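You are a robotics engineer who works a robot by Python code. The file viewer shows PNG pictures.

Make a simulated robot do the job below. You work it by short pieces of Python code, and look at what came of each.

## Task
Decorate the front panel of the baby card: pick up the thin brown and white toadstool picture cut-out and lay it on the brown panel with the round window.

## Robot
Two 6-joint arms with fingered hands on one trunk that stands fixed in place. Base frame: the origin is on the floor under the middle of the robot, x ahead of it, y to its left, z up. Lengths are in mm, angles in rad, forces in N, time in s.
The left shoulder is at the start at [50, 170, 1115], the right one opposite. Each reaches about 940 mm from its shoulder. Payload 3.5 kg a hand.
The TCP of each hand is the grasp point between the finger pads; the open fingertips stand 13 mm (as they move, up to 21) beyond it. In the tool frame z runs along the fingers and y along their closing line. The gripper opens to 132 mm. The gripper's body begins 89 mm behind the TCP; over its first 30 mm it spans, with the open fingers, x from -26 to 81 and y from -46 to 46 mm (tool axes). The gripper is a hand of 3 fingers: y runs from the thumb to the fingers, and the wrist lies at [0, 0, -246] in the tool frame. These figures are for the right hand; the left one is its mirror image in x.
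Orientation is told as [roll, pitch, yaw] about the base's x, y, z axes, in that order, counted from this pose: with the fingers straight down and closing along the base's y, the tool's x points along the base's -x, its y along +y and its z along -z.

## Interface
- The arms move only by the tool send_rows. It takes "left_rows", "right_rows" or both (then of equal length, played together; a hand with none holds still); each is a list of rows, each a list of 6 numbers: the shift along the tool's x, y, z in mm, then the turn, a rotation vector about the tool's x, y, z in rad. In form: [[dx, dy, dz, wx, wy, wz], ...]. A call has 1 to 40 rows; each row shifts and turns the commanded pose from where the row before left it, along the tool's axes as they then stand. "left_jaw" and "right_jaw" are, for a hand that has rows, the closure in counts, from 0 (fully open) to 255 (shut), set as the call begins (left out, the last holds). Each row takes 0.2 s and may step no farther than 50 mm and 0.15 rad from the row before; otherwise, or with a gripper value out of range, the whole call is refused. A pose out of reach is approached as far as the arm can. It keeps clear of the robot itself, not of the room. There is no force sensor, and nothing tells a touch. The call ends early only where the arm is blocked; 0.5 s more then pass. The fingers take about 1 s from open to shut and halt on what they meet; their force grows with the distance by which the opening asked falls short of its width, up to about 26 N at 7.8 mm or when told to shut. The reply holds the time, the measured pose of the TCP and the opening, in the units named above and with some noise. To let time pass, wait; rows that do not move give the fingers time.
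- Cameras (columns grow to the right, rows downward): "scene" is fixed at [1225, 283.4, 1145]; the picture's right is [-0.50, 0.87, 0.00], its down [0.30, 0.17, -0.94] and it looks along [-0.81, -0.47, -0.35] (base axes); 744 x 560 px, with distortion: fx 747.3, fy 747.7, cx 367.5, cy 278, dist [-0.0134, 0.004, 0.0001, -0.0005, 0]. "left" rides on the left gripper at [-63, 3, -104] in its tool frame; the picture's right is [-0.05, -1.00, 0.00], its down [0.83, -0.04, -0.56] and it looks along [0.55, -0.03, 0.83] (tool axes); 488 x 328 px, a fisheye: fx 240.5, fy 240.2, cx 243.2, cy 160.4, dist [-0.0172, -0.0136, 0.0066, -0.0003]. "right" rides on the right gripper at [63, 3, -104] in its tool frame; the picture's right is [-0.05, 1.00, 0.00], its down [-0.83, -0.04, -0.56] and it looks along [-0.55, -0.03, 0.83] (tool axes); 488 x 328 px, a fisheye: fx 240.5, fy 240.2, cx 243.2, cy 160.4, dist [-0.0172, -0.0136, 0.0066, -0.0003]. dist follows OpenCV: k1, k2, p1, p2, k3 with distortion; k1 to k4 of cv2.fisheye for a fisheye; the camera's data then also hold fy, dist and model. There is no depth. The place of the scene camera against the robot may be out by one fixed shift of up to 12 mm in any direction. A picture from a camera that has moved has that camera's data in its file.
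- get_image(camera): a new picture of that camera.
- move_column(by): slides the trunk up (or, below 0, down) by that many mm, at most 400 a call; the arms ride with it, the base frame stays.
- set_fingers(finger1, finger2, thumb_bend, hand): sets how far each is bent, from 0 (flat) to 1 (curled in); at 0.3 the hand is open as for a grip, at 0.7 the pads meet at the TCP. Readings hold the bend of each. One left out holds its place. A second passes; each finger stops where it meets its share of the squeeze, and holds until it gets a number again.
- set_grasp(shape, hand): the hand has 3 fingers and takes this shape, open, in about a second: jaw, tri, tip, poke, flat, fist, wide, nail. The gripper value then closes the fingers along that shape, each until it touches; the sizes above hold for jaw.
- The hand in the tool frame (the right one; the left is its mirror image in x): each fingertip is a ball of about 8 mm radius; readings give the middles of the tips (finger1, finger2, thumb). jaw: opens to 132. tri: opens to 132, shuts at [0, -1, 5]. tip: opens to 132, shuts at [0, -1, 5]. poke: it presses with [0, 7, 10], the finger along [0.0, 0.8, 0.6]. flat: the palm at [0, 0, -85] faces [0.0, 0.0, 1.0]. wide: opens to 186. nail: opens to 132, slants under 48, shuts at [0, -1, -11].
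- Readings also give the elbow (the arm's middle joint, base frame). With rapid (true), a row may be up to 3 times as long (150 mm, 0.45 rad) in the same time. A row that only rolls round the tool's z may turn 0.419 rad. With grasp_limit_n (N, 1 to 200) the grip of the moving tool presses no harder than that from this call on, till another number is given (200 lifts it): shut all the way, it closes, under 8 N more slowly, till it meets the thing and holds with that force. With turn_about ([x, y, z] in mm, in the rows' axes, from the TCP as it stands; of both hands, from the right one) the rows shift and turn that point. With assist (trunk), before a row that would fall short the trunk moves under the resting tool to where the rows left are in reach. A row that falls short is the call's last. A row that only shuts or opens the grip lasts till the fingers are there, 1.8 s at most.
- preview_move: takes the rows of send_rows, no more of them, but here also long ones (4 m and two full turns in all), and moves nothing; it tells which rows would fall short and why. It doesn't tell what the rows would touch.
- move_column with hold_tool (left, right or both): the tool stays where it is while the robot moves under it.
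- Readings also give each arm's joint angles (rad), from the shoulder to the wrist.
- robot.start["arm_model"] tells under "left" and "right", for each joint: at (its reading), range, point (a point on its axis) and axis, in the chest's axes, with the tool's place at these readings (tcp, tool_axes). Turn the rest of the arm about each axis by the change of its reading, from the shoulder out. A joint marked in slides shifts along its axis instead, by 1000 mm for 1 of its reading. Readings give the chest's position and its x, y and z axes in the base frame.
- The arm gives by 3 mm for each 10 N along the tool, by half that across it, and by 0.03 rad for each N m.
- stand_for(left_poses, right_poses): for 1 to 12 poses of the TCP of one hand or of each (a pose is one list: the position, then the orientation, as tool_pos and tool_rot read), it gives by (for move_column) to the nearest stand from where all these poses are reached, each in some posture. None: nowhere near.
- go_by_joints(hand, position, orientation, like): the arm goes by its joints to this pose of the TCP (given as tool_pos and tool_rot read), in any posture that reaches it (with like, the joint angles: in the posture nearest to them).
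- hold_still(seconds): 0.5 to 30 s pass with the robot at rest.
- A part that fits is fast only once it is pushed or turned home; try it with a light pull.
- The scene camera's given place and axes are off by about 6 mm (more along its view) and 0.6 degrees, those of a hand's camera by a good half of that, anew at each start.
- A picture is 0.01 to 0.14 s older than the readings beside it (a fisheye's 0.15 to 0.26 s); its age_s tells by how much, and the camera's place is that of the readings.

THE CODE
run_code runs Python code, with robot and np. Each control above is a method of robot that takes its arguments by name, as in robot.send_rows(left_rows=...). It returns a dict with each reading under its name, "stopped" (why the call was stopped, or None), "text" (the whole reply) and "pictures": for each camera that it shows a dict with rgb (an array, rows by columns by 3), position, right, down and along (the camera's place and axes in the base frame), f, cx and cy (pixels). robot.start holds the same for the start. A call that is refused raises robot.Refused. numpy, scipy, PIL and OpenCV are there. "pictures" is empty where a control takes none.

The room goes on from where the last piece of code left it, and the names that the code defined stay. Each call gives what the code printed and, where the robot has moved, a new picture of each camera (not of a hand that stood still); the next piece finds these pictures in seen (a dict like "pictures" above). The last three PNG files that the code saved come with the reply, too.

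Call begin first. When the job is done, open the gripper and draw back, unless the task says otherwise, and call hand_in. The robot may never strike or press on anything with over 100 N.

Request:
begin()

```text
The code runs in /workdir/runs/start0.
time: 0.0
left_tool_pos: [648.1, 172.2, 953.5]
left_tool_rot: [0.001, -0.001, 0.0]
left_grip_width: 131.8
left_shape: jaw
left_bend: [0.3, 0.3, 0.3]
left_fingertips: [[-12.3, 73.3, 5.4], [11.8, 74.3, 5.7], [0.6, -75.0, 4.0]]
left_joint angles: [0.005, 1.712, 0.0, 0.183, 0.0, -1.712, 1.566]
left_elbow: [546.6, 172.9, 1184.9]
right_tool_pos: [474.9, -371.2, 939.7]
right_tool_rot: [0.001, 0.0, 0.001]
right_grip_width: 131.8
right_shape: jaw
right_bend: [0.3, 0.3, 0.3]
right_fingertips: [[11.9, 73.7, 5.3], [-12.5, 73.8, 4.9], [0.3, -74.3, 4.0]]
right_joint angles: [0.44, 1.723, 0.0, 0.058, 0.0, -1.723, -2.011]
right_elbow: [389.1, -329.4, 1172.5]
trunk travel left (down, up): [-600.0, 110.0]
chest position: [0.9, -0.4, 1114.3]
chest axes: [[1.0, -0.0002, -0.0002], [0.0002, 1.0, 0.0002], [0.0002, -0.0002, 1.0]]
at 0 s; pictures: scene, right, left
```

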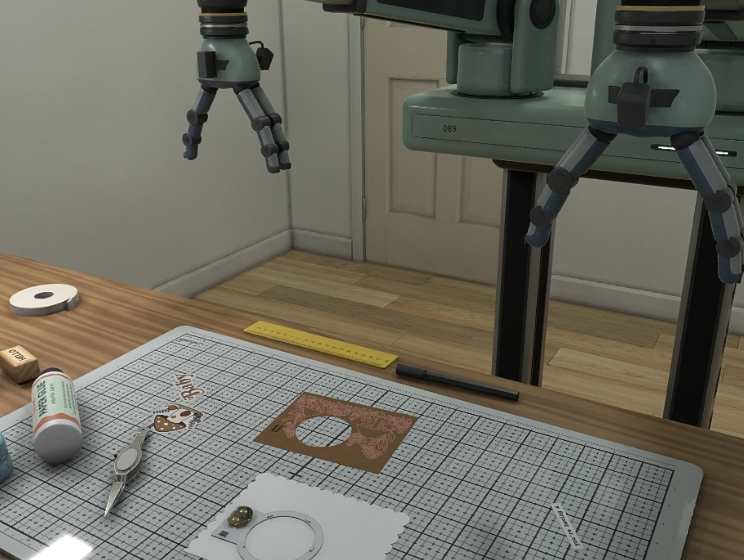

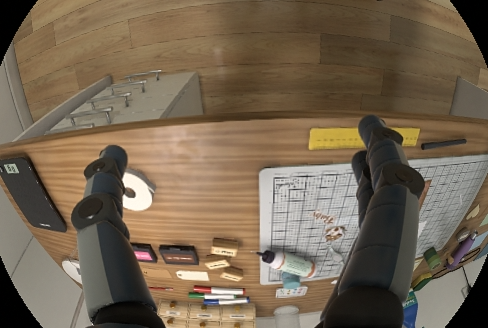

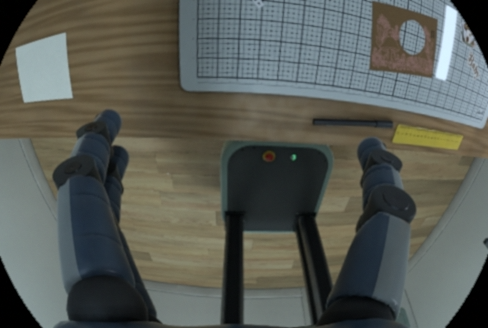

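```python
from PIL import Image
import cv2
print(robot.start.keys())
P=robot.start['pictures']
for k,p in P.items():
    print(k,{a:(b if a!='rgb' else b.shape) for a,b in p.items()})
print(robot.start['arm_model'])
s=P['scene']['rgb']
Image.fromarray(s[340:520,80:440]).resize((1440,720),Image.LANCZOS).save('a.png')
Image.fromarray(s[360:460,120:240]).resize((1200,1000),Image.BICUBIC).save('b.png')
Image.fromarray(P['right']['rgb']).resize((1464,984),Image.BICUBIC).save('c.png')
```

```text
dict_keys(['stopped', 'text', 'time', 'left_tool_pos', 'left_tool_rot', 'left_grip_width', 'left_shape', 'left_bend', 'left_fingertips', 'left_joint angles', 'left_elbow', 'right_tool_pos', 'right_tool_rot', 'right_grip_width', 'right_shape', 'right_bend', 'right_fingertips', 'right_joint angles', 'right_elbow', 'trunk travel left (down, up)', 'chest position', 'chest axes', 'pictures', 'arm_model'])
scene {'position': array([1225. ,  283.4, 1145. ]), 'right': array([-0.4979,  0.8672,  0.    ]), 'down': array([ 0.3043,  0.1747, -0.9364]), 'along': array([-0.8121, -0.4662, -0.3509]), 'f': 747.3, 'cx': 367.5, 'cy': 278.0, 'fy': 747.7, 'dist': array([-0.0134,  0.004 ,  0.0001, -0.0005,  0.    ]), 'model': 'radial', 'age_s': 0.122, 'rgb': (560, 744, 3)}
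right {'position': array([ 413.2, -367.2, 1042.5]), 'right': array([ 0.0521,  0.9986, -0.0011]), 'down': array([ 0.8311, -0.0428,  0.5544]), 'along': array([ 0.5537, -0.0299, -0.8322]), 'f': 240.5, 'cx': 243.2, 'cy': 160.4, 'fy': 240.2, 'dist': array([-0.0172, -0.0136,  0.0066, -0.0003]), 'model': 'fisheye', 'age_s': 0.228, 'rgb': (328, 488, 3)}
left {'position': array([ 707.7,  175.7, 1055.7]), 'right': array([ 5.260e-02, -9.986e-01, -9.000e-04]), 'down': array([-0.831 , -0.0443,  0.5545]), 'along': array([-0.5538, -0.0284, -0.8321]), 'f': 240.5, 'cx': 243.2, 'cy': 160.4, 'fy': 240.2, 'dist': array([-0.0172, -0.0136,  0.0066, -0.0003]), 'model': 'fisheye', 'age_s': 0.191, 'rgb': (328, 488, 3)}
{'left': {'at': [0.00489, 1.71182, 0.0, 0.18274, 0.0, -1.71164, 1.56573], 'range': [[-1.8675, 1.8675], [0.66323, 2.40855], [0.0, 0.0], [0.0, 0.27925], [-2.86234, 2.86234], [-2.00713, 2.00713], [-3.00197, 3.00197]], 'point': [[49.8, 170.2, -129.3], [49.8, 170.2, 0.7], [346.8, 171.7, 42.9], [547.6, 172.7, 71.4], [547.6, 172.7, 71.4], [646.6, 173.2, 85.5], [646.7, 173.2, 20.5]], 'axis': [[-0.0002, 0.0002, 1.0], [0.0049, -1.0, 0.0002], [0.0, 0.0, 0.0], [0.99, 0.0049, 0.1407], [-0.99, -0.0049, -0.1407], [0.0049, -1.0, 0.0003], [-0.0003, 0.0003, 1.0]], 'slides': [False, False, False, True, False, False, False], 'tcp': [646.7, 173.1, -160.9], 'tool_axes': [[-1.0, 0.0002, -0.0003], [0.0002, 1.0, -0.0003], [0.0003, -0.0003, -1.0]]}, 'right': {'at': [0.43965, 1.72177, 0.0, 0.0569, 0.0, -1.72177, -2.01027], 'range': [[-1.8675, 1.8675], [0.66323, 2.40855], [0.0, 0.0], [0.0, 0.27925], [-2.86234, 2.86234], [-2.00713, 2.00713], [-3.00197, 3.00197]], 'point': [[49.8, -169.8, -129.3], [49.8, -169.8, 0.7], [318.2, -296.0, 45.9], [387.0, -328.4, 57.5], [387.0, -328.4, 57.5], [476.4, -370.4, 72.6], [476.4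, -370.5, 7.6]], 'axis': [[0.0002, -0.0002, -1.0], [-0.4257, -0.9049, 0.0001], [0.0, 0.0, 0.0], [0.8945, -0.4208, 0.1507], [0.8945, -0.4208, 0.1507], [-0.4257, -0.9049, 0.0002], [0.0001, -0.0003, -1.0]], 'slides': [False, False, False, True, False, False, False], 'tcp': [476.5, -370.5, -173.7], 'tool_axes': [[-1.0, 0.0003, -0.0001], [0.0003, 1.0, -0.0003], [0.0001, -0.0003, -1.0]]}}
at 0 s; pictures: a.png, b.png, c.png
```

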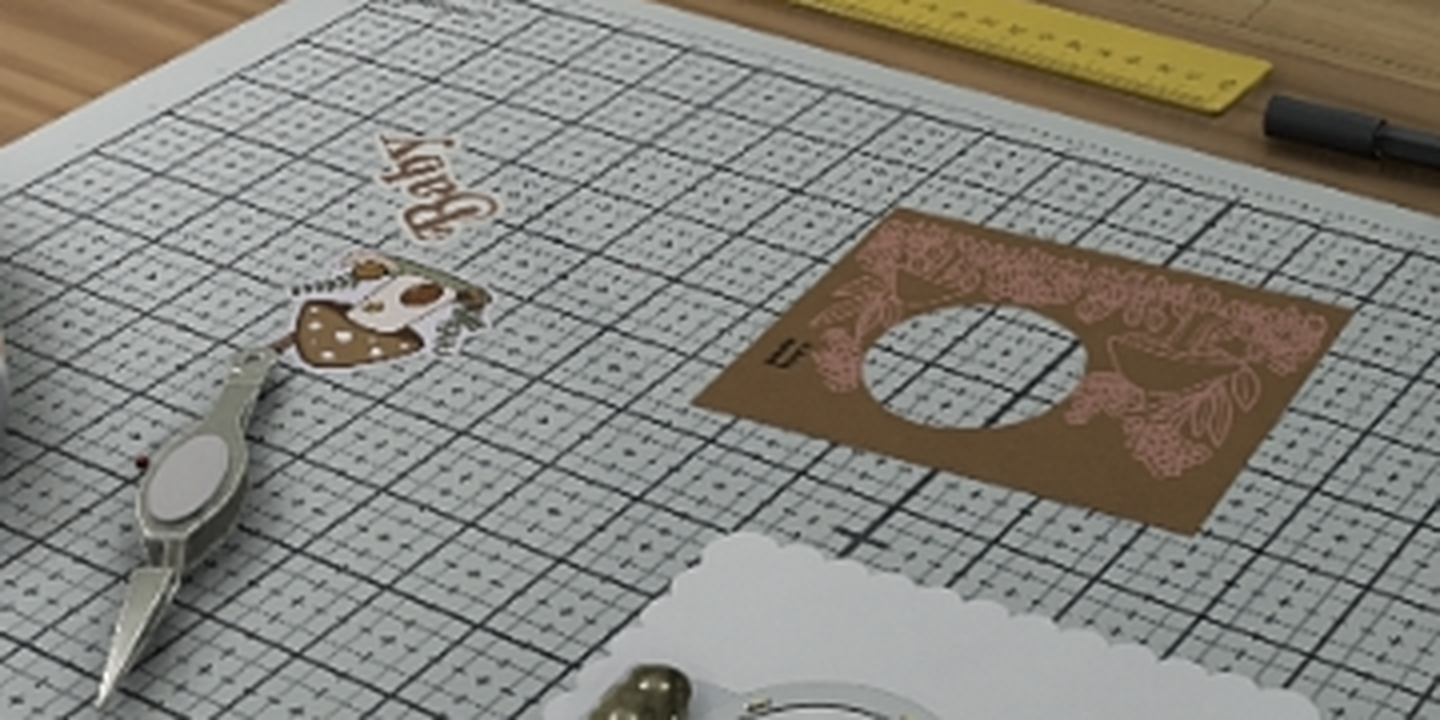

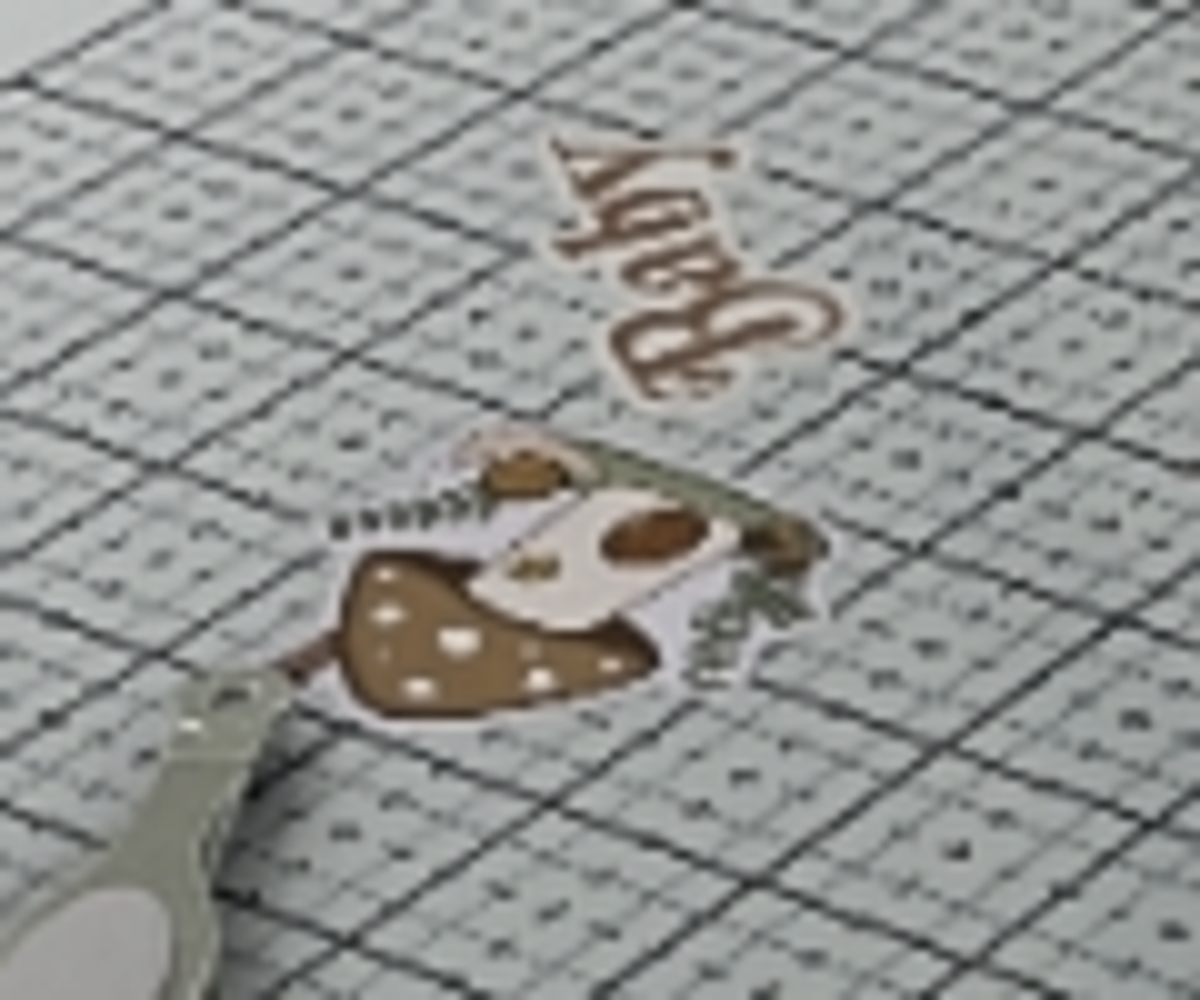

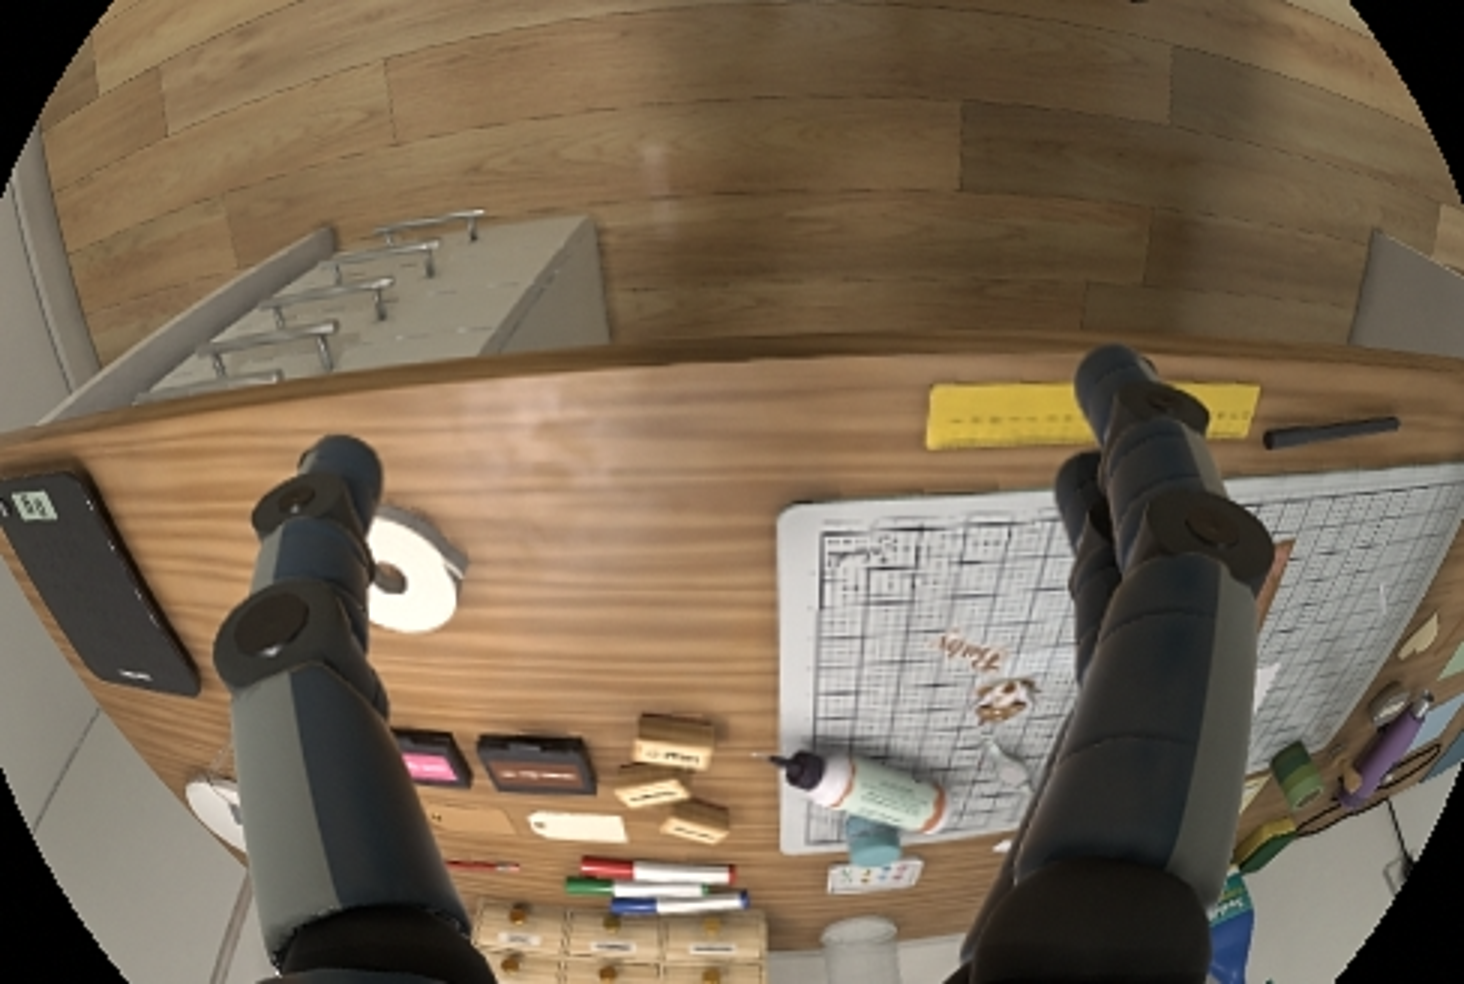

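```python
from scipy.spatial.transform import Rotation as Rot
def K(p): return np.array([[p['f'],0,p['cx']],[0,p['fy'],p['cy']],[0,0,1.]])
def ray(p,uv):
    a=np.array(uv,float).reshape(-1,1,2)
    if p['model']=='fisheye': n=cv2.fisheye.undistortPoints(a,K(p),np.array(p['dist'],float).reshape(4,1))
    else: n=cv2.undistortPoints(a,K(p),np.array(p['dist'],float))
    n=n.reshape(-1,2)
    d=n[:,:1]*p['right']+n[:,1:]*p['down']+p['along']
    d/=np.linalg.norm(d,axis=1,keepdims=True)
    return d[0] if np.ndim(uv)==1 else d
def onz(p,uv,z):
    d=ray(p,uv); o=np.array(p['position'])
    if d.ndim==1: return o+d*(z-o[2])/d[2]
    return o+d*((z-o[2])/d[:,2:3])
def proj(p,X):
    X=np.array(X,float); one=X.ndim==1; X=X.reshape(-1,3)
    c=(X-p['position'])@np.array([p['right'],p['down'],p['along']]).T
    if p['model']=='fisheye':
        r=np.hypot(c[:,0],c[:,1])+1e-12; th=np.arctan2(r,c[:,2]); k=p['dist']
        td=th*(1+k[0]*th**2+k[1]*th**4+k[2]*th**6+k[3]*th**8)
        uv=np.c_[p['f']*td*c[:,0]/r+p['cx'],p['fy']*td*c[:,1]/r+p['cy']]
    else:
        uv=cv2.projectPoints(c,np.zeros(3),np.zeros(3),K(p),np.array(p['dist'],float))[0].reshape(-1,2)
    return uv[0] if one else uv
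def tri(obs):
    A=np.zeros((3,3));b=np.zeros(3)
    for p,uv in obs:
        d=ray(p,uv);M=np.eye(3)-np.outer(d,d);A+=M;b+=M@p['position']
    X=np.linalg.solve(A,b)
    return X,[float(np.linalg.norm(np.cross(X-p['position'],ray(p,uv)))) for p,uv in obs]
np.set_printoptions(precision=1,suppress=True)
S,L,R=P['scene'],P['left'],P['right']
for a,b in [((303.25,391.75),(433,77)),((419.5,417.5),(370,69)),((378.75,474.25),(373,2)),((253,440.75),(437,18))]:
    print(tri([(S,a),(L,b)]))
print(tri([(S,(175,418)),(R,(335,234))]))
print(tri([(S,(398,357)),(R,(420,128)),(L,(397,124))]))
def ortho(p,x0,x1,y0,y1,z,s=4):
    # picture up = +x, left=+y
    xs=np.arange(x1,x0,-1/s); ys=np.arange(y1,y0,-1/s)
    Y,X=np.meshgrid(ys,xs)
    uv=proj(p,np.c_[X.ravel(),Y.ravel(),np.full(X.size,z)]).reshape(*X.shape,2).astype(np.float32)
    return cv2.remap(p['rgb'],uv[...,0],uv[...,1],cv2.INTER_CUBIC)
```

```text
(array([ 684.5, -102.2,  777.2]), [1.60113580445382, 1.6011358044536854])
(array([670. ,  17.7, 777.4]), [3.9029716561294387, 3.902971656129559])
(array([759.1,  23.6, 770.6]), [3.6702271021653012, 3.6702271021653026])
(array([775.5, -93.7, 772.9]), [0.5767375688677082, 0.5767375688676777])
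(array([ 773.2, -201.6,  764. ]), [8.289106209536067, 8.289106209536094])
(array([568.2, -72.6, 755.7]), [21.27525888640634, 13.501988011423455, 22.030293166973923])
at 0 s; pictures: none, as the robot has not moved
```

```python
o=ortho(S,560,960,-400,200,772,2)
Image.fromarray(o).save('a.png')
o=ortho(L,560,960,-400,200,772,2)
Image.fromarray(o).save('b.png')
o=ortho(R,560,960,-400,200,772,2)
Image.fromarray(o).save('c.png')
```

```text
at 0 s; pictures: a.png, b.png, c.png
```

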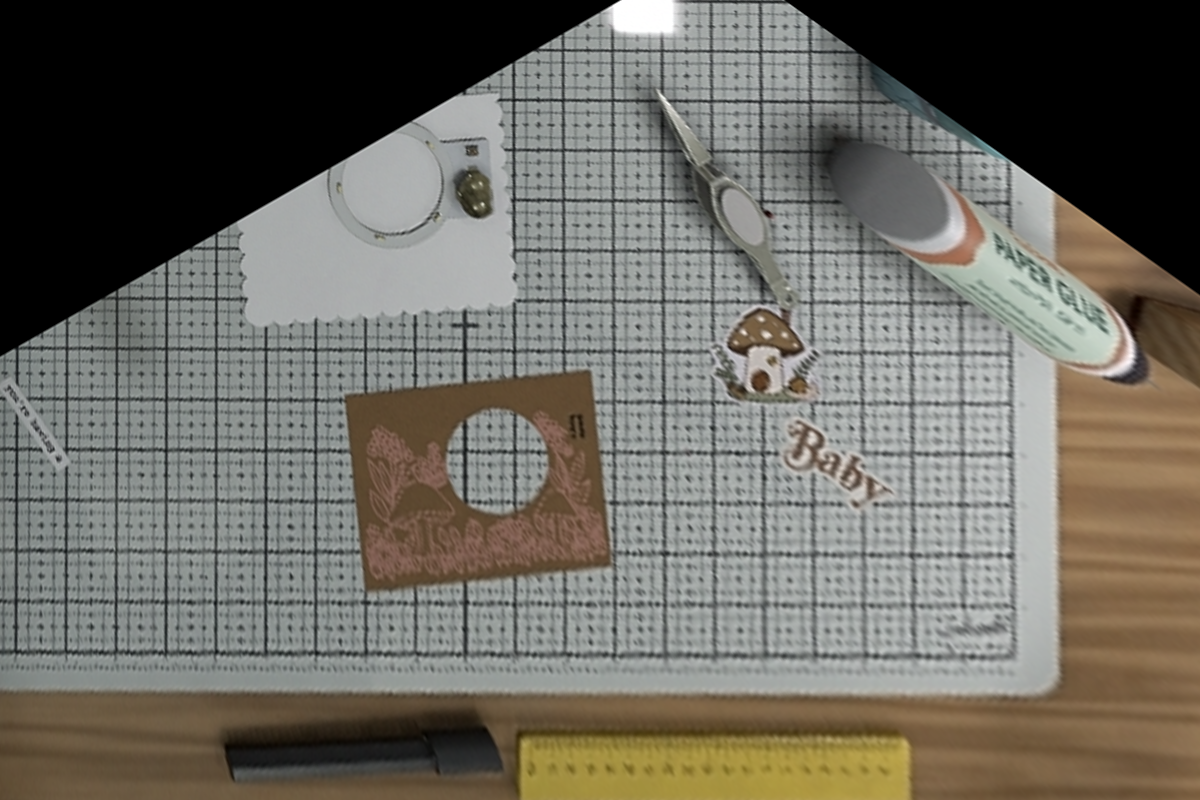

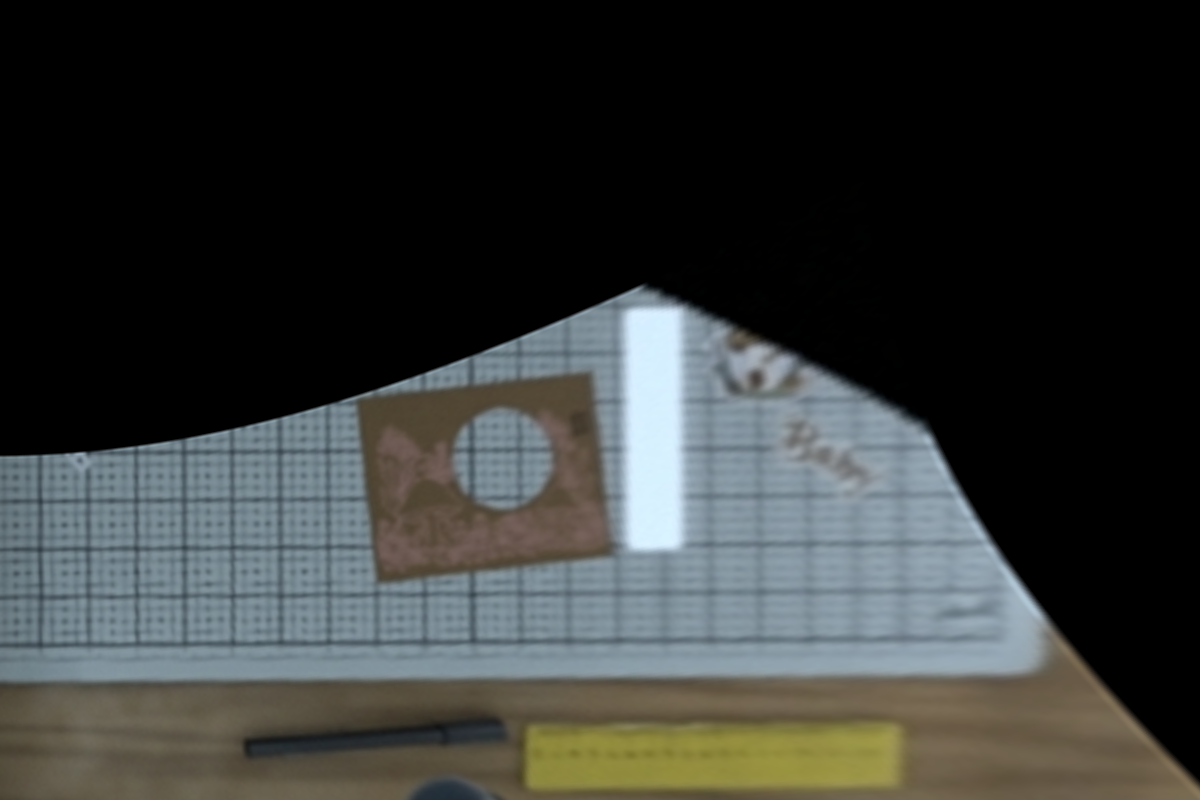

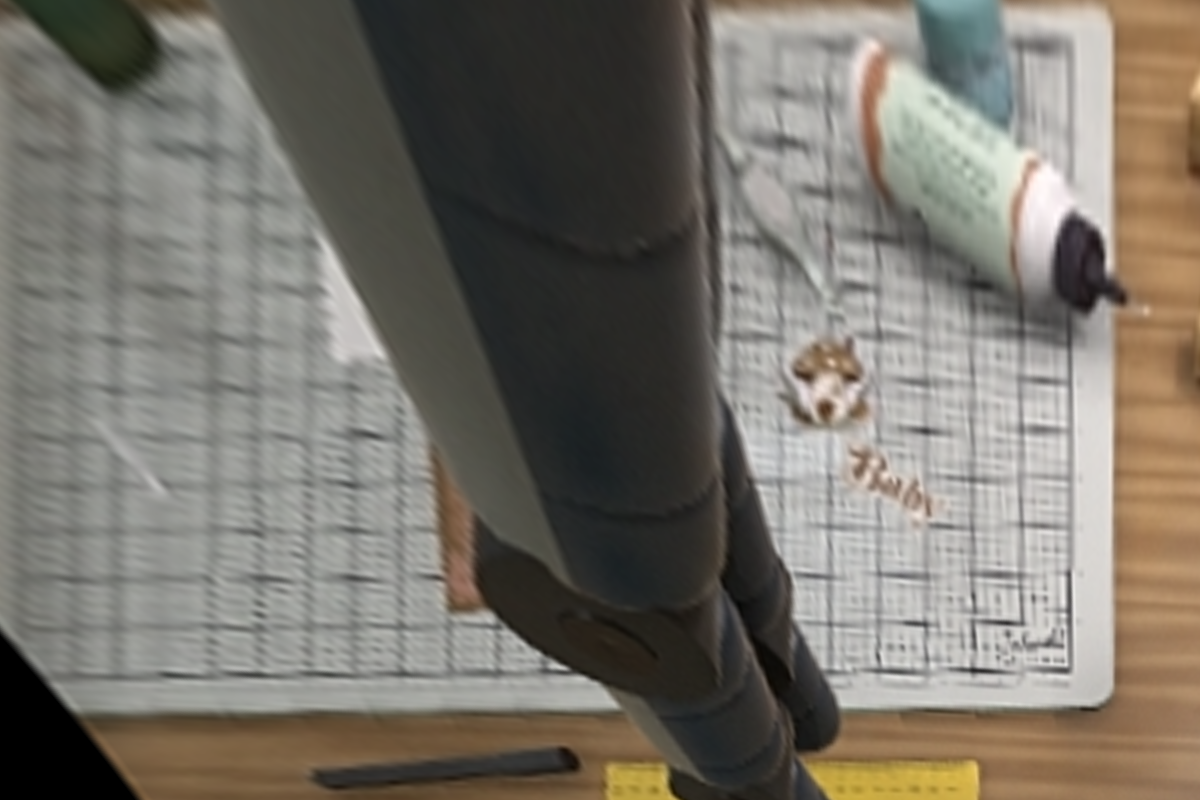

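```python
R0=np.diag([-1.,1,-1])
def RM(rpy): return Rot.from_euler('xyz',rpy).as_matrix()@R0
last=dict(robot.start)
def upd(r):
    global last
    last={**last,**r}; return r
def pose(h='right'): return np.array(last[h+'_tool_pos'],float),RM(last[h+'_tool_rot'])
def mkrows(p0,Ra,p1,Rb,step=25,astep=0.1,n=None):
    rv=Rot.from_matrix(Ra.T@Rb).as_rotvec()
    if n is None: n=int(max(1,np.ceil(np.linalg.norm(p1-p0)/step),np.ceil(np.linalg.norm(rv)/astep)))
    rows=[];Rc=Ra.copy()
    for i in range(n):
        d=Rc.T@((p1-p0)/n); rows.append([*map(float,d),*map(float,rv/n)])
        Rc=Rc@Rot.from_rotvec(rv/n).as_matrix()
    return rows
def show(r,h='right'):
    print('t',r['time'],'stop',r['stopped'],'pos',r[h+'_tool_pos'],'rot',r[h+'_tool_rot'],'w',r[h+'_grip_width'],'tips',r[h+'_fingertips'],'bend',r[h+'_bend'],'j',r[h+'_joint angles'])
def go(p,rpy,h='right',step=25,astep=0.1,**kw):
    p0,Ra=pose(h)
    rows=mkrows(p0,Ra,np.array(p,float),RM(rpy),step,astep)
    r=upd(robot.send_rows(**{h+'_rows':rows},**kw)); show(r,h); return r
def prev(p,rpy,h='right'):
    p0,Ra=pose(h)
    rows=mkrows(p0,Ra,np.array(p,float),RM(rpy),25,0.1)
    print(robot.preview_move(**{h+'_rows':rows})['text'])
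prev([690,-200,870],[0,0,0])
r=go([690,-200,870],[0,0,0])
print(r['text'])
```

```text
every row is in reach
right fingertips at the last pose, as now bent (base frame): [[679.0, -126.0, 866.0], [703.0, -126.0, 866.0], [691.0, -275.0, 867.0]]
t 3.5 stop None pos [693.0, -199.3, 870.1] rot [0.001, 0.0, 0.001] w 131.8 tips [[11.9, 73.7, 5.3], [-12.5, 73.8, 4.9], [0.3, -74.3, 4.0]] bend [0.3, 0.3, 0.3] j [0.044, 1.574, 0.0, 0.223, 0.0, -1.576, -1.614]
time: 3.5
left_tool_pos: [648.5, 172.2, 953.6]
left_tool_rot: [0.001, -0.001, 0.0]
left_grip_width: 131.8
left_shape: jaw
left_bend: [0.3, 0.3, 0.3]
left_fingertips: [[-12.3, 73.3, 5.4], [11.8, 74.3, 5.7], [0.6, -75.0, 4.0]]
left_joint angles: [0.003, 1.712, 0.0, 0.183, 0.0, -1.712, 1.566]
left_elbow: [546.6, 172.9, 1184.9]
right_tool_pos: [693.0, -199.3, 870.1]
right_tool_rot: [0.001, 0.0, 0.001]
right_grip_width: 131.8
right_shape: jaw
right_bend: [0.3, 0.3, 0.3]
right_fingertips: [[11.9, 73.7, 5.3], [-12.5, 73.8, 4.9], [0.3, -74.3, 4.0]]
right_joint angles: [0.044, 1.574, 0.0, 0.223, 0.0, -1.576, -1.614]
right_elbow: [594.7, -195.6, 1116.8]
right joints allow a turn about the tool's z of: [4.538, -1.396]
trunk travel left (down, up): [-600.0, 110.0]
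chest position: [1.1, -0.2, 1114.3]
chest axes: [[1.0, 0.0, -0.0004], [0.0, 1.0, 0.0], [0.0004, 0.0, 1.0]]
at 4 s; pictures: scene, right
```

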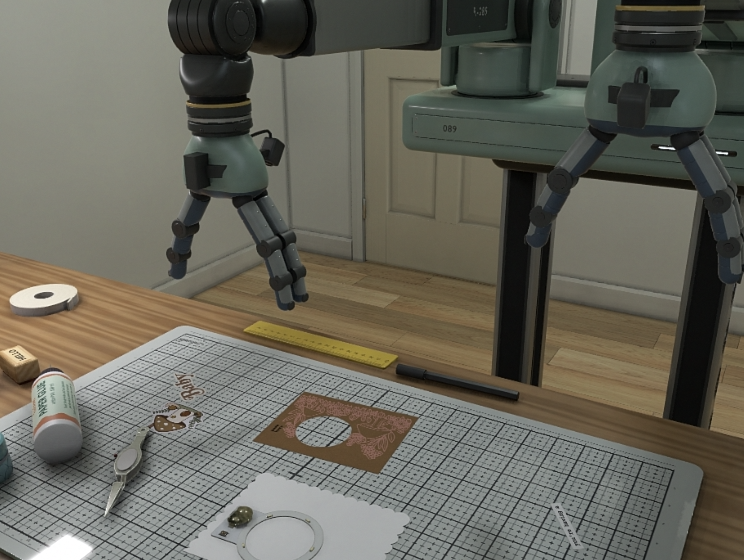

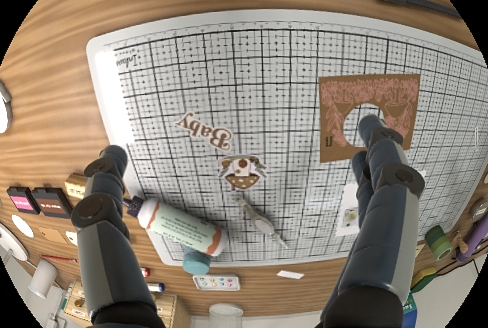

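```python
views=[]
R1=seen['right']; views.append((R1,dict(last)))
Image.fromarray(ortho(R1,560,960,-400,200,758,2)).save('a.png')
Image.fromarray(R1['rgb'][100:260,160:320]).resize((1120,1120),Image.BICUBIC).save('b.png')
print({k:v for k,v in R1.items() if k!='rgb'})
print(tri([(R1,(241,173)),(R,(335,234))]))
print(tri([(R1,(319.5,77)),(L,(433,77))]))
print(tri([(R1,(320,162)),(L,(437,18))]))
print(tri([(R1,(421,74)),(L,(370,69))]))
```

```text
{'position': array([ 630.5, -194.9,  973.5]), 'right': array([ 0.1,  1. , -0. ]), 'down': array([ 0.8, -0. ,  0.6]), 'along': array([ 0.6, -0. , -0.8]), 'f': 240.5, 'cx': 243.2, 'cy': 160.4, 'fy': 240.2, 'dist': array([-0., -0.,  0., -0.]), 'model': 'fisheye', 'age_s': 0.236}
(array([ 787.7, -204.8,  760.3]), [1.3691037820899248, 1.3691037820897438])
(array([ 683.5, -125.7,  756.4]), [0.888720774960285, 0.888720774960568])
(array([ 782. , -114.6,  753.2]), [1.696768313924363, 1.6967683139244283])
(array([668.9,   0.2, 755.8]), [1.8022344455243255, 1.8022344455242172])
at 4 s; pictures: a.png, b.png
```

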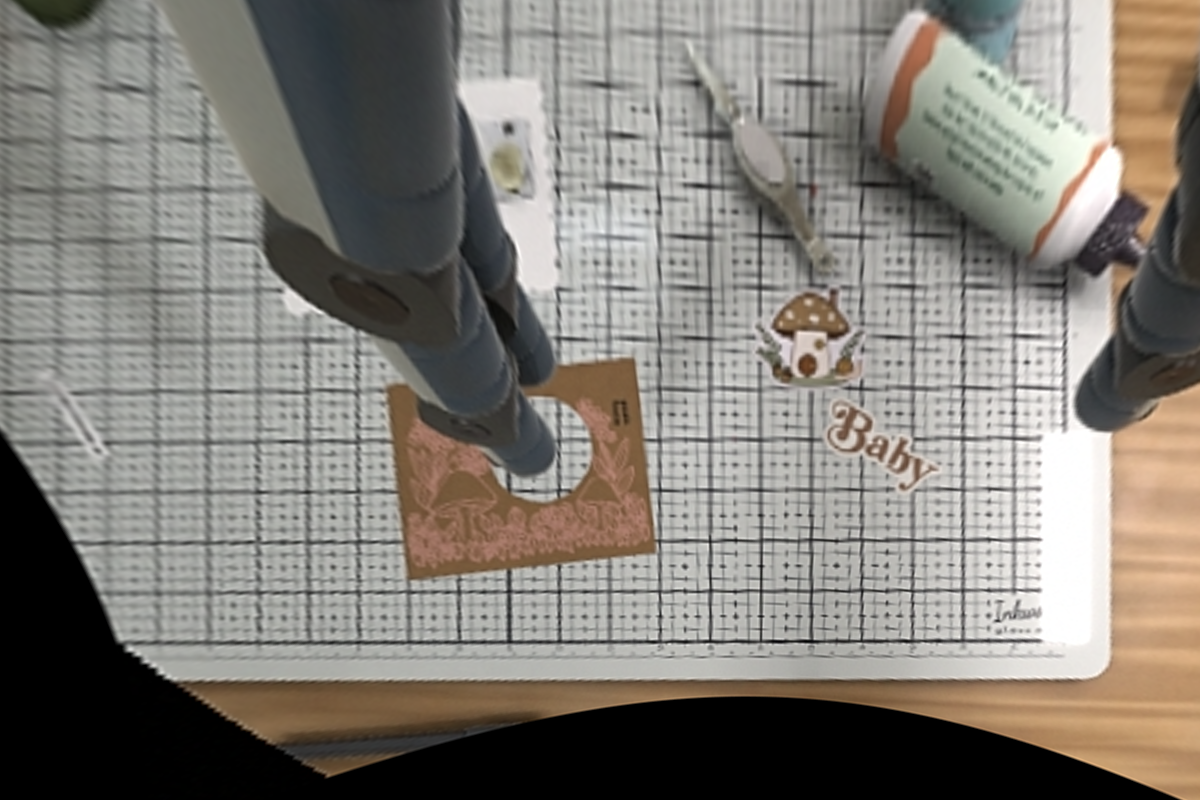

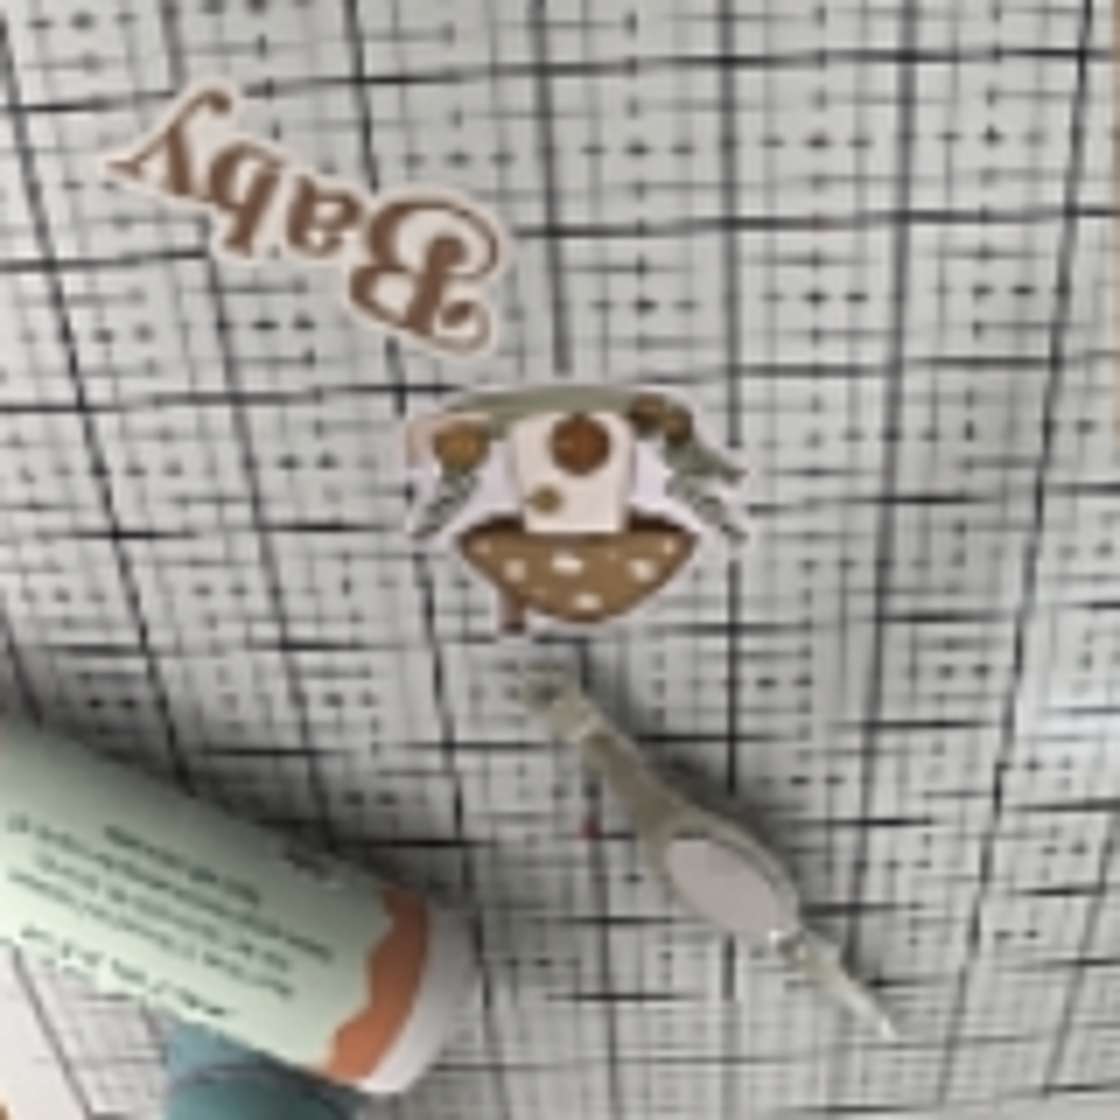

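```python
r=upd(robot.set_grasp(shape='nail',hand='right')); show(r)
ims=[];ims2=[]
for j in [100,140,170,200,255]:
    r=upd(robot.send_rows(right_rows=[[0]*6]*5,right_jaw=j)); print(j); show(r)
    ims.append(robot.get_image(camera='scene')['pictures']['scene']['rgb'][170:330,150:310])
    ims2.append(robot.get_image(camera='right')['pictures']['right']['rgb'][60:260,120:380])
Image.fromarray(np.hstack(ims)).resize((800*2,160*2),Image.BICUBIC).save('a.png')
Image.fromarray(np.vstack([np.hstack(ims2[:3]),np.hstack(ims2[2:])])).resize((780*2,400*2),Image.BICUBIC).save('b.png')
```

```text
t 4.5 stop None pos [693.0, -199.3, 870.3] rot [0.001, 0.0, 0.001] w 131.8 tips [[11.9, 73.7, 5.3], [-12.5, 73.8, 4.9], [0.3, -74.3, 4.0]] bend [0.3, 0.3, 0.3] j [0.044, 1.576, 0.0, 0.223, 0.0, -1.576, -1.614]
100
t 6.7 stop None pos [693.0, -199.3, 870.3] rot [0.001, 0.0, 0.001] w 79.2 tips [[12.4, 47.8, 4.9], [-12.5, 48.3, 4.3], [0.7, -49.4, 4.3]] bend [0.46, 0.46, 0.46] j [0.044, 1.576, 0.0, 0.223, 0.0, -1.576, -1.614]
140
t 8.2 stop None pos [693.0, -199.3, 870.3] rot [0.001, 0.0, 0.001] w 58.7 tips [[11.9, 37.4, -3.0], [-12.2, 37.2, -2.8], [0.1, -38.5, -3.7]] bend [0.54, 0.54, 0.42] j [0.044, 1.576, 0.0, 0.223, 0.0, -1.576, -1.614]
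170
t 10.1 stop None pos [693.0, -199.3, 870.3] rot [0.001, 0.0, 0.001] w 42.8 tips [[12.0, 28.9, -11.1], [-12.1, 29.0, -11.1], [-0.2, -30.8, -12.0]] bend [0.61, 0.61, 0.43] j [0.044, 1.576, 0.0, 0.223, 0.0, -1.576, -1.614]
200
t 11.8 stop None pos [693.0, -199.3, 870.3] rot [0.001, 0.0, 0.001] w 27.7 tips [[12.3, 22.2, -11.9], [-12.4, 21.1, -11.3], [0.5, -23.6, -10.8]] bend [0.67, 0.67, 0.51] j [0.044, 1.576, 0.0, 0.223, 0.0, -1.576, -1.614]
255
t 14.2 stop None pos [693.0, -199.3, 870.3] rot [0.001, 0.0, 0.001] w 0.0 tips [[12.3, 1.1, -13.3], [-12.5, 0.6, -13.5], [-0.2, -2.8, -15.1]] bend [0.78, 0.78, 0.9] j [0.044, 1.576, 0.0, 0.223, 0.0, -1.576, -1.614]
at 14 s; pictures: scene, right, a.png, b.png
```

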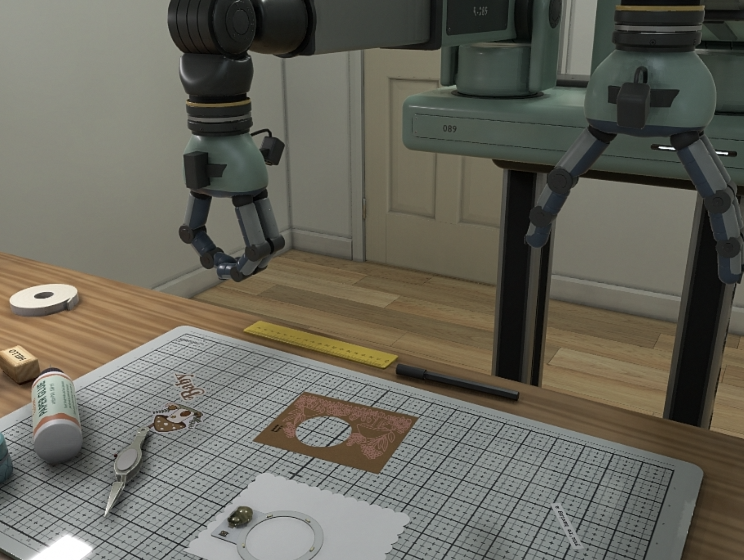

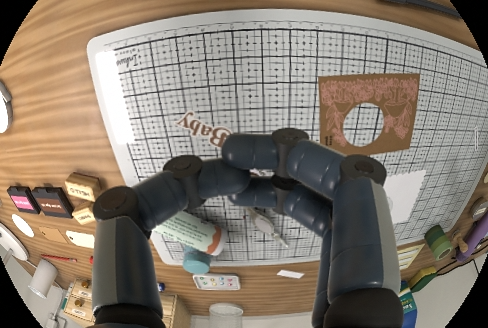

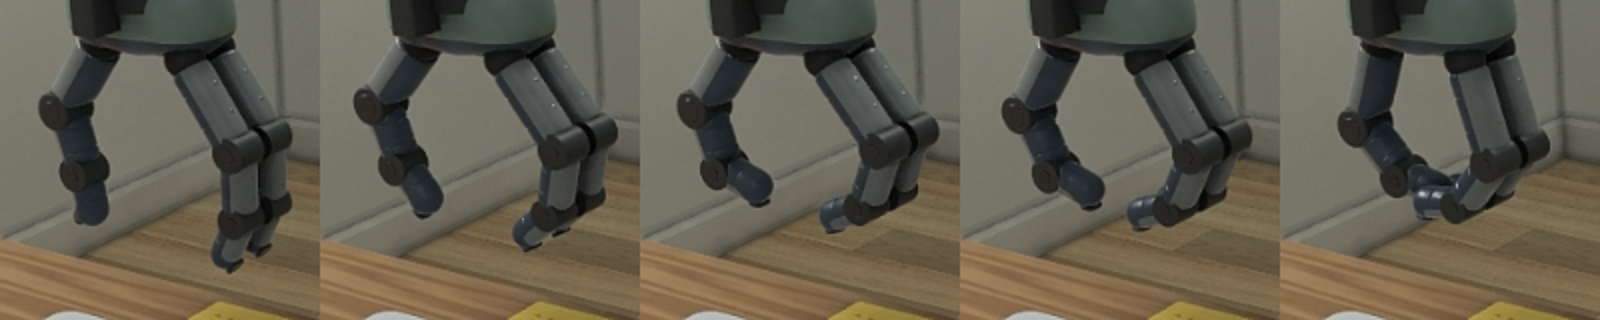

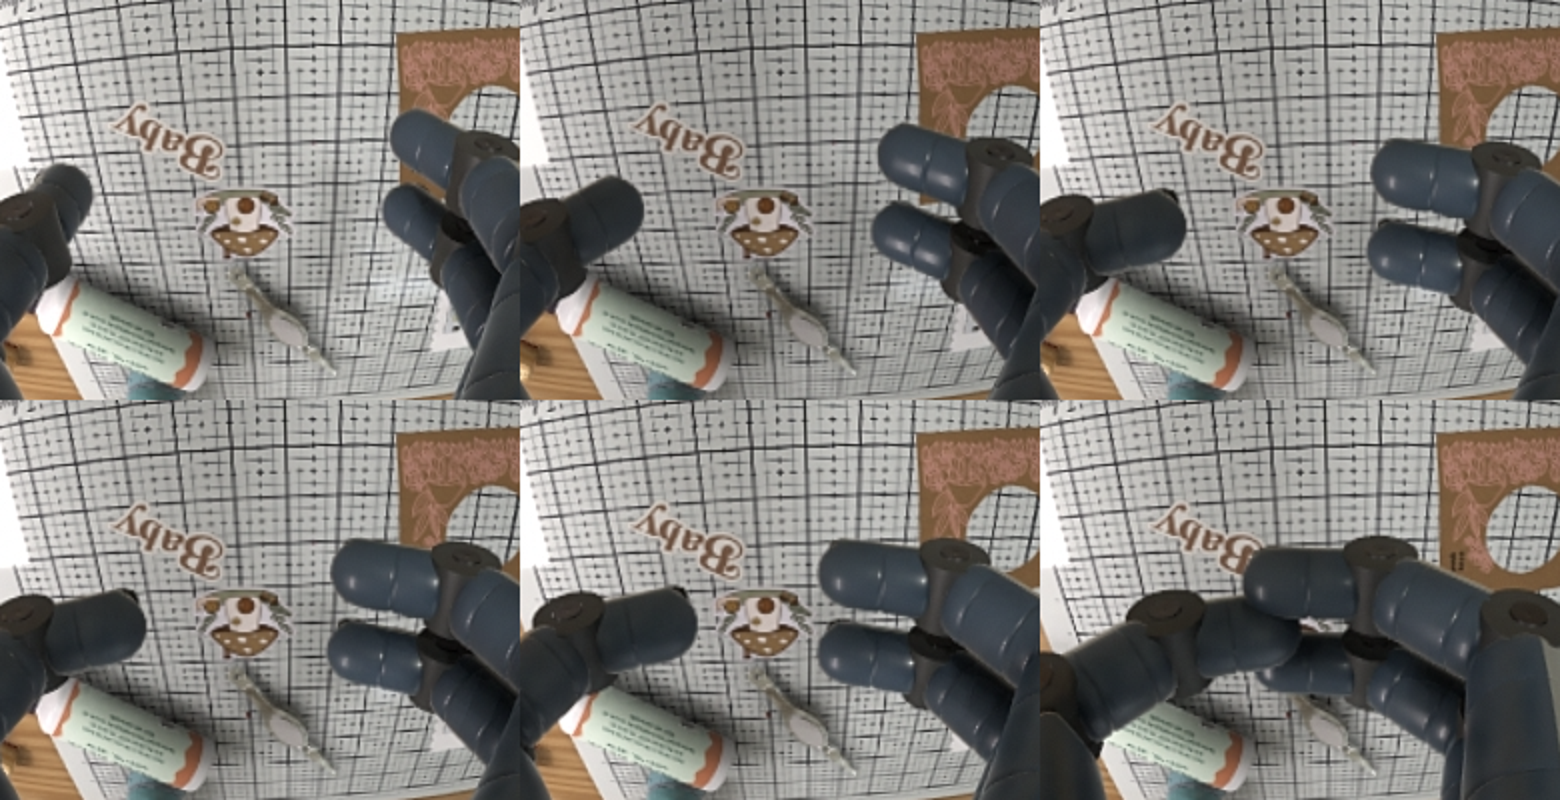

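```python
for x in [790,760,745,730]:
    try: print(x,robot.stand_for(right_poses=[[x,-205,760,0,0,0]])['text'])
    except Exception as e: print(x,e)
r=go([700,-150,880],[0,0,0.6],right_jaw=120)
ims=[]
for j in [120,140,150,160,170]:
    r=upd(robot.send_rows(right_rows=[[0]*6]*5,right_jaw=j)); print(j); show(r)
    ps=[robot.get_image(camera='scene')['pictures']['scene'] for _ in range(3)]
    im=np.mean([p['rgb'] for p in ps],0)
    u,v=proj(ps[0],np.array(r['right_tool_pos'])+[0,0,15]).astype(int)
    ims.append(np.clip(255*(im[v-35:v+30,u-60:u+100]/255)**0.7,0,255).astype(np.uint8))
Image.fromarray(np.vstack(ims[:3])).resize((160*7,195*7),Image.BICUBIC).save('a.png')
Image.fromarray(np.vstack(ims[3:])).resize((160*7,130*7),Image.BICUBIC).save('b.png')
```

```text
790 by: None
760 by: None
745 by: None
730 by: None
t 18.3 stop None pos [700.5, -150.9, 881.4] rot [-0.002, 0.004, 0.596] w 69.7 tips [[11.9, 42.2, 4.5], [-11.9, 42.0, 4.8], [-0.8, -43.7, 2.5]] bend [0.49, 0.49, 0.47] j [-0.031, 1.59, 0.0, 0.23, -0.003, -1.592, -2.136]
120
t 19.3 stop None pos [700.5, -150.8, 881.3] rot [0.0, 0.004, 0.596] w 69.7 tips [[11.9, 42.2, 4.5], [-11.9, 42.0, 4.8], [-0.8, -43.7, 2.5]] bend [0.49, 0.49, 0.47] j [-0.031, 1.59, 0.0, 0.23, -0.002, -1.592, -2.136]
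140
t 21.1 stop None pos [700.5, -150.8, 881.3] rot [0.0, 0.004, 0.596] w 59.4 tips [[12.3, 37.9, -3.1], [-12.5, 38.0, -3.1], [0.2, -38.3, -4.2]] bend [0.54, 0.54, 0.42] j [-0.031, 1.59, 0.0, 0.23, -0.002, -1.592, -2.136]
150
t 22.7 stop None pos [700.5, -150.8, 881.3] rot [0.0, 0.004, 0.596] w 53.8 tips [[12.1, 35.3, -7.3], [-11.9, 35.0, -6.8], [0.1, -35.9, -8.4]] bend [0.56, 0.56, 0.42] j [-0.031, 1.59, 0.0, 0.23, -0.002, -1.592, -2.136]
160
t 24.3 stop None pos [700.5, -150.9, 881.3] rot [0.0, 0.004, 0.596] w 48.9 tips [[12.3, 31.9, -9.8], [-12.2, 31.6, -9.3], [0.1, -33.3, -11.2]] bend [0.59, 0.59, 0.42] j [-0.031, 1.59, 0.0, 0.23, -0.002, -1.592, -2.136]
170
t 25.7 stop None pos [700.5, -150.8, 881.3] rot [0.0, 0.004, 0.596] w 42.9 tips [[11.9, 29.8, -10.5], [-12.3, 30.0, -11.8], [0.2, -31.6, -12.3]] bend [0.6, 0.6, 0.43] j [-0.031, 1.59, 0.0, 0.23, -0.002, -1.592, -2.136]
at 26 s; pictures: scene, right, a.png, b.png
```

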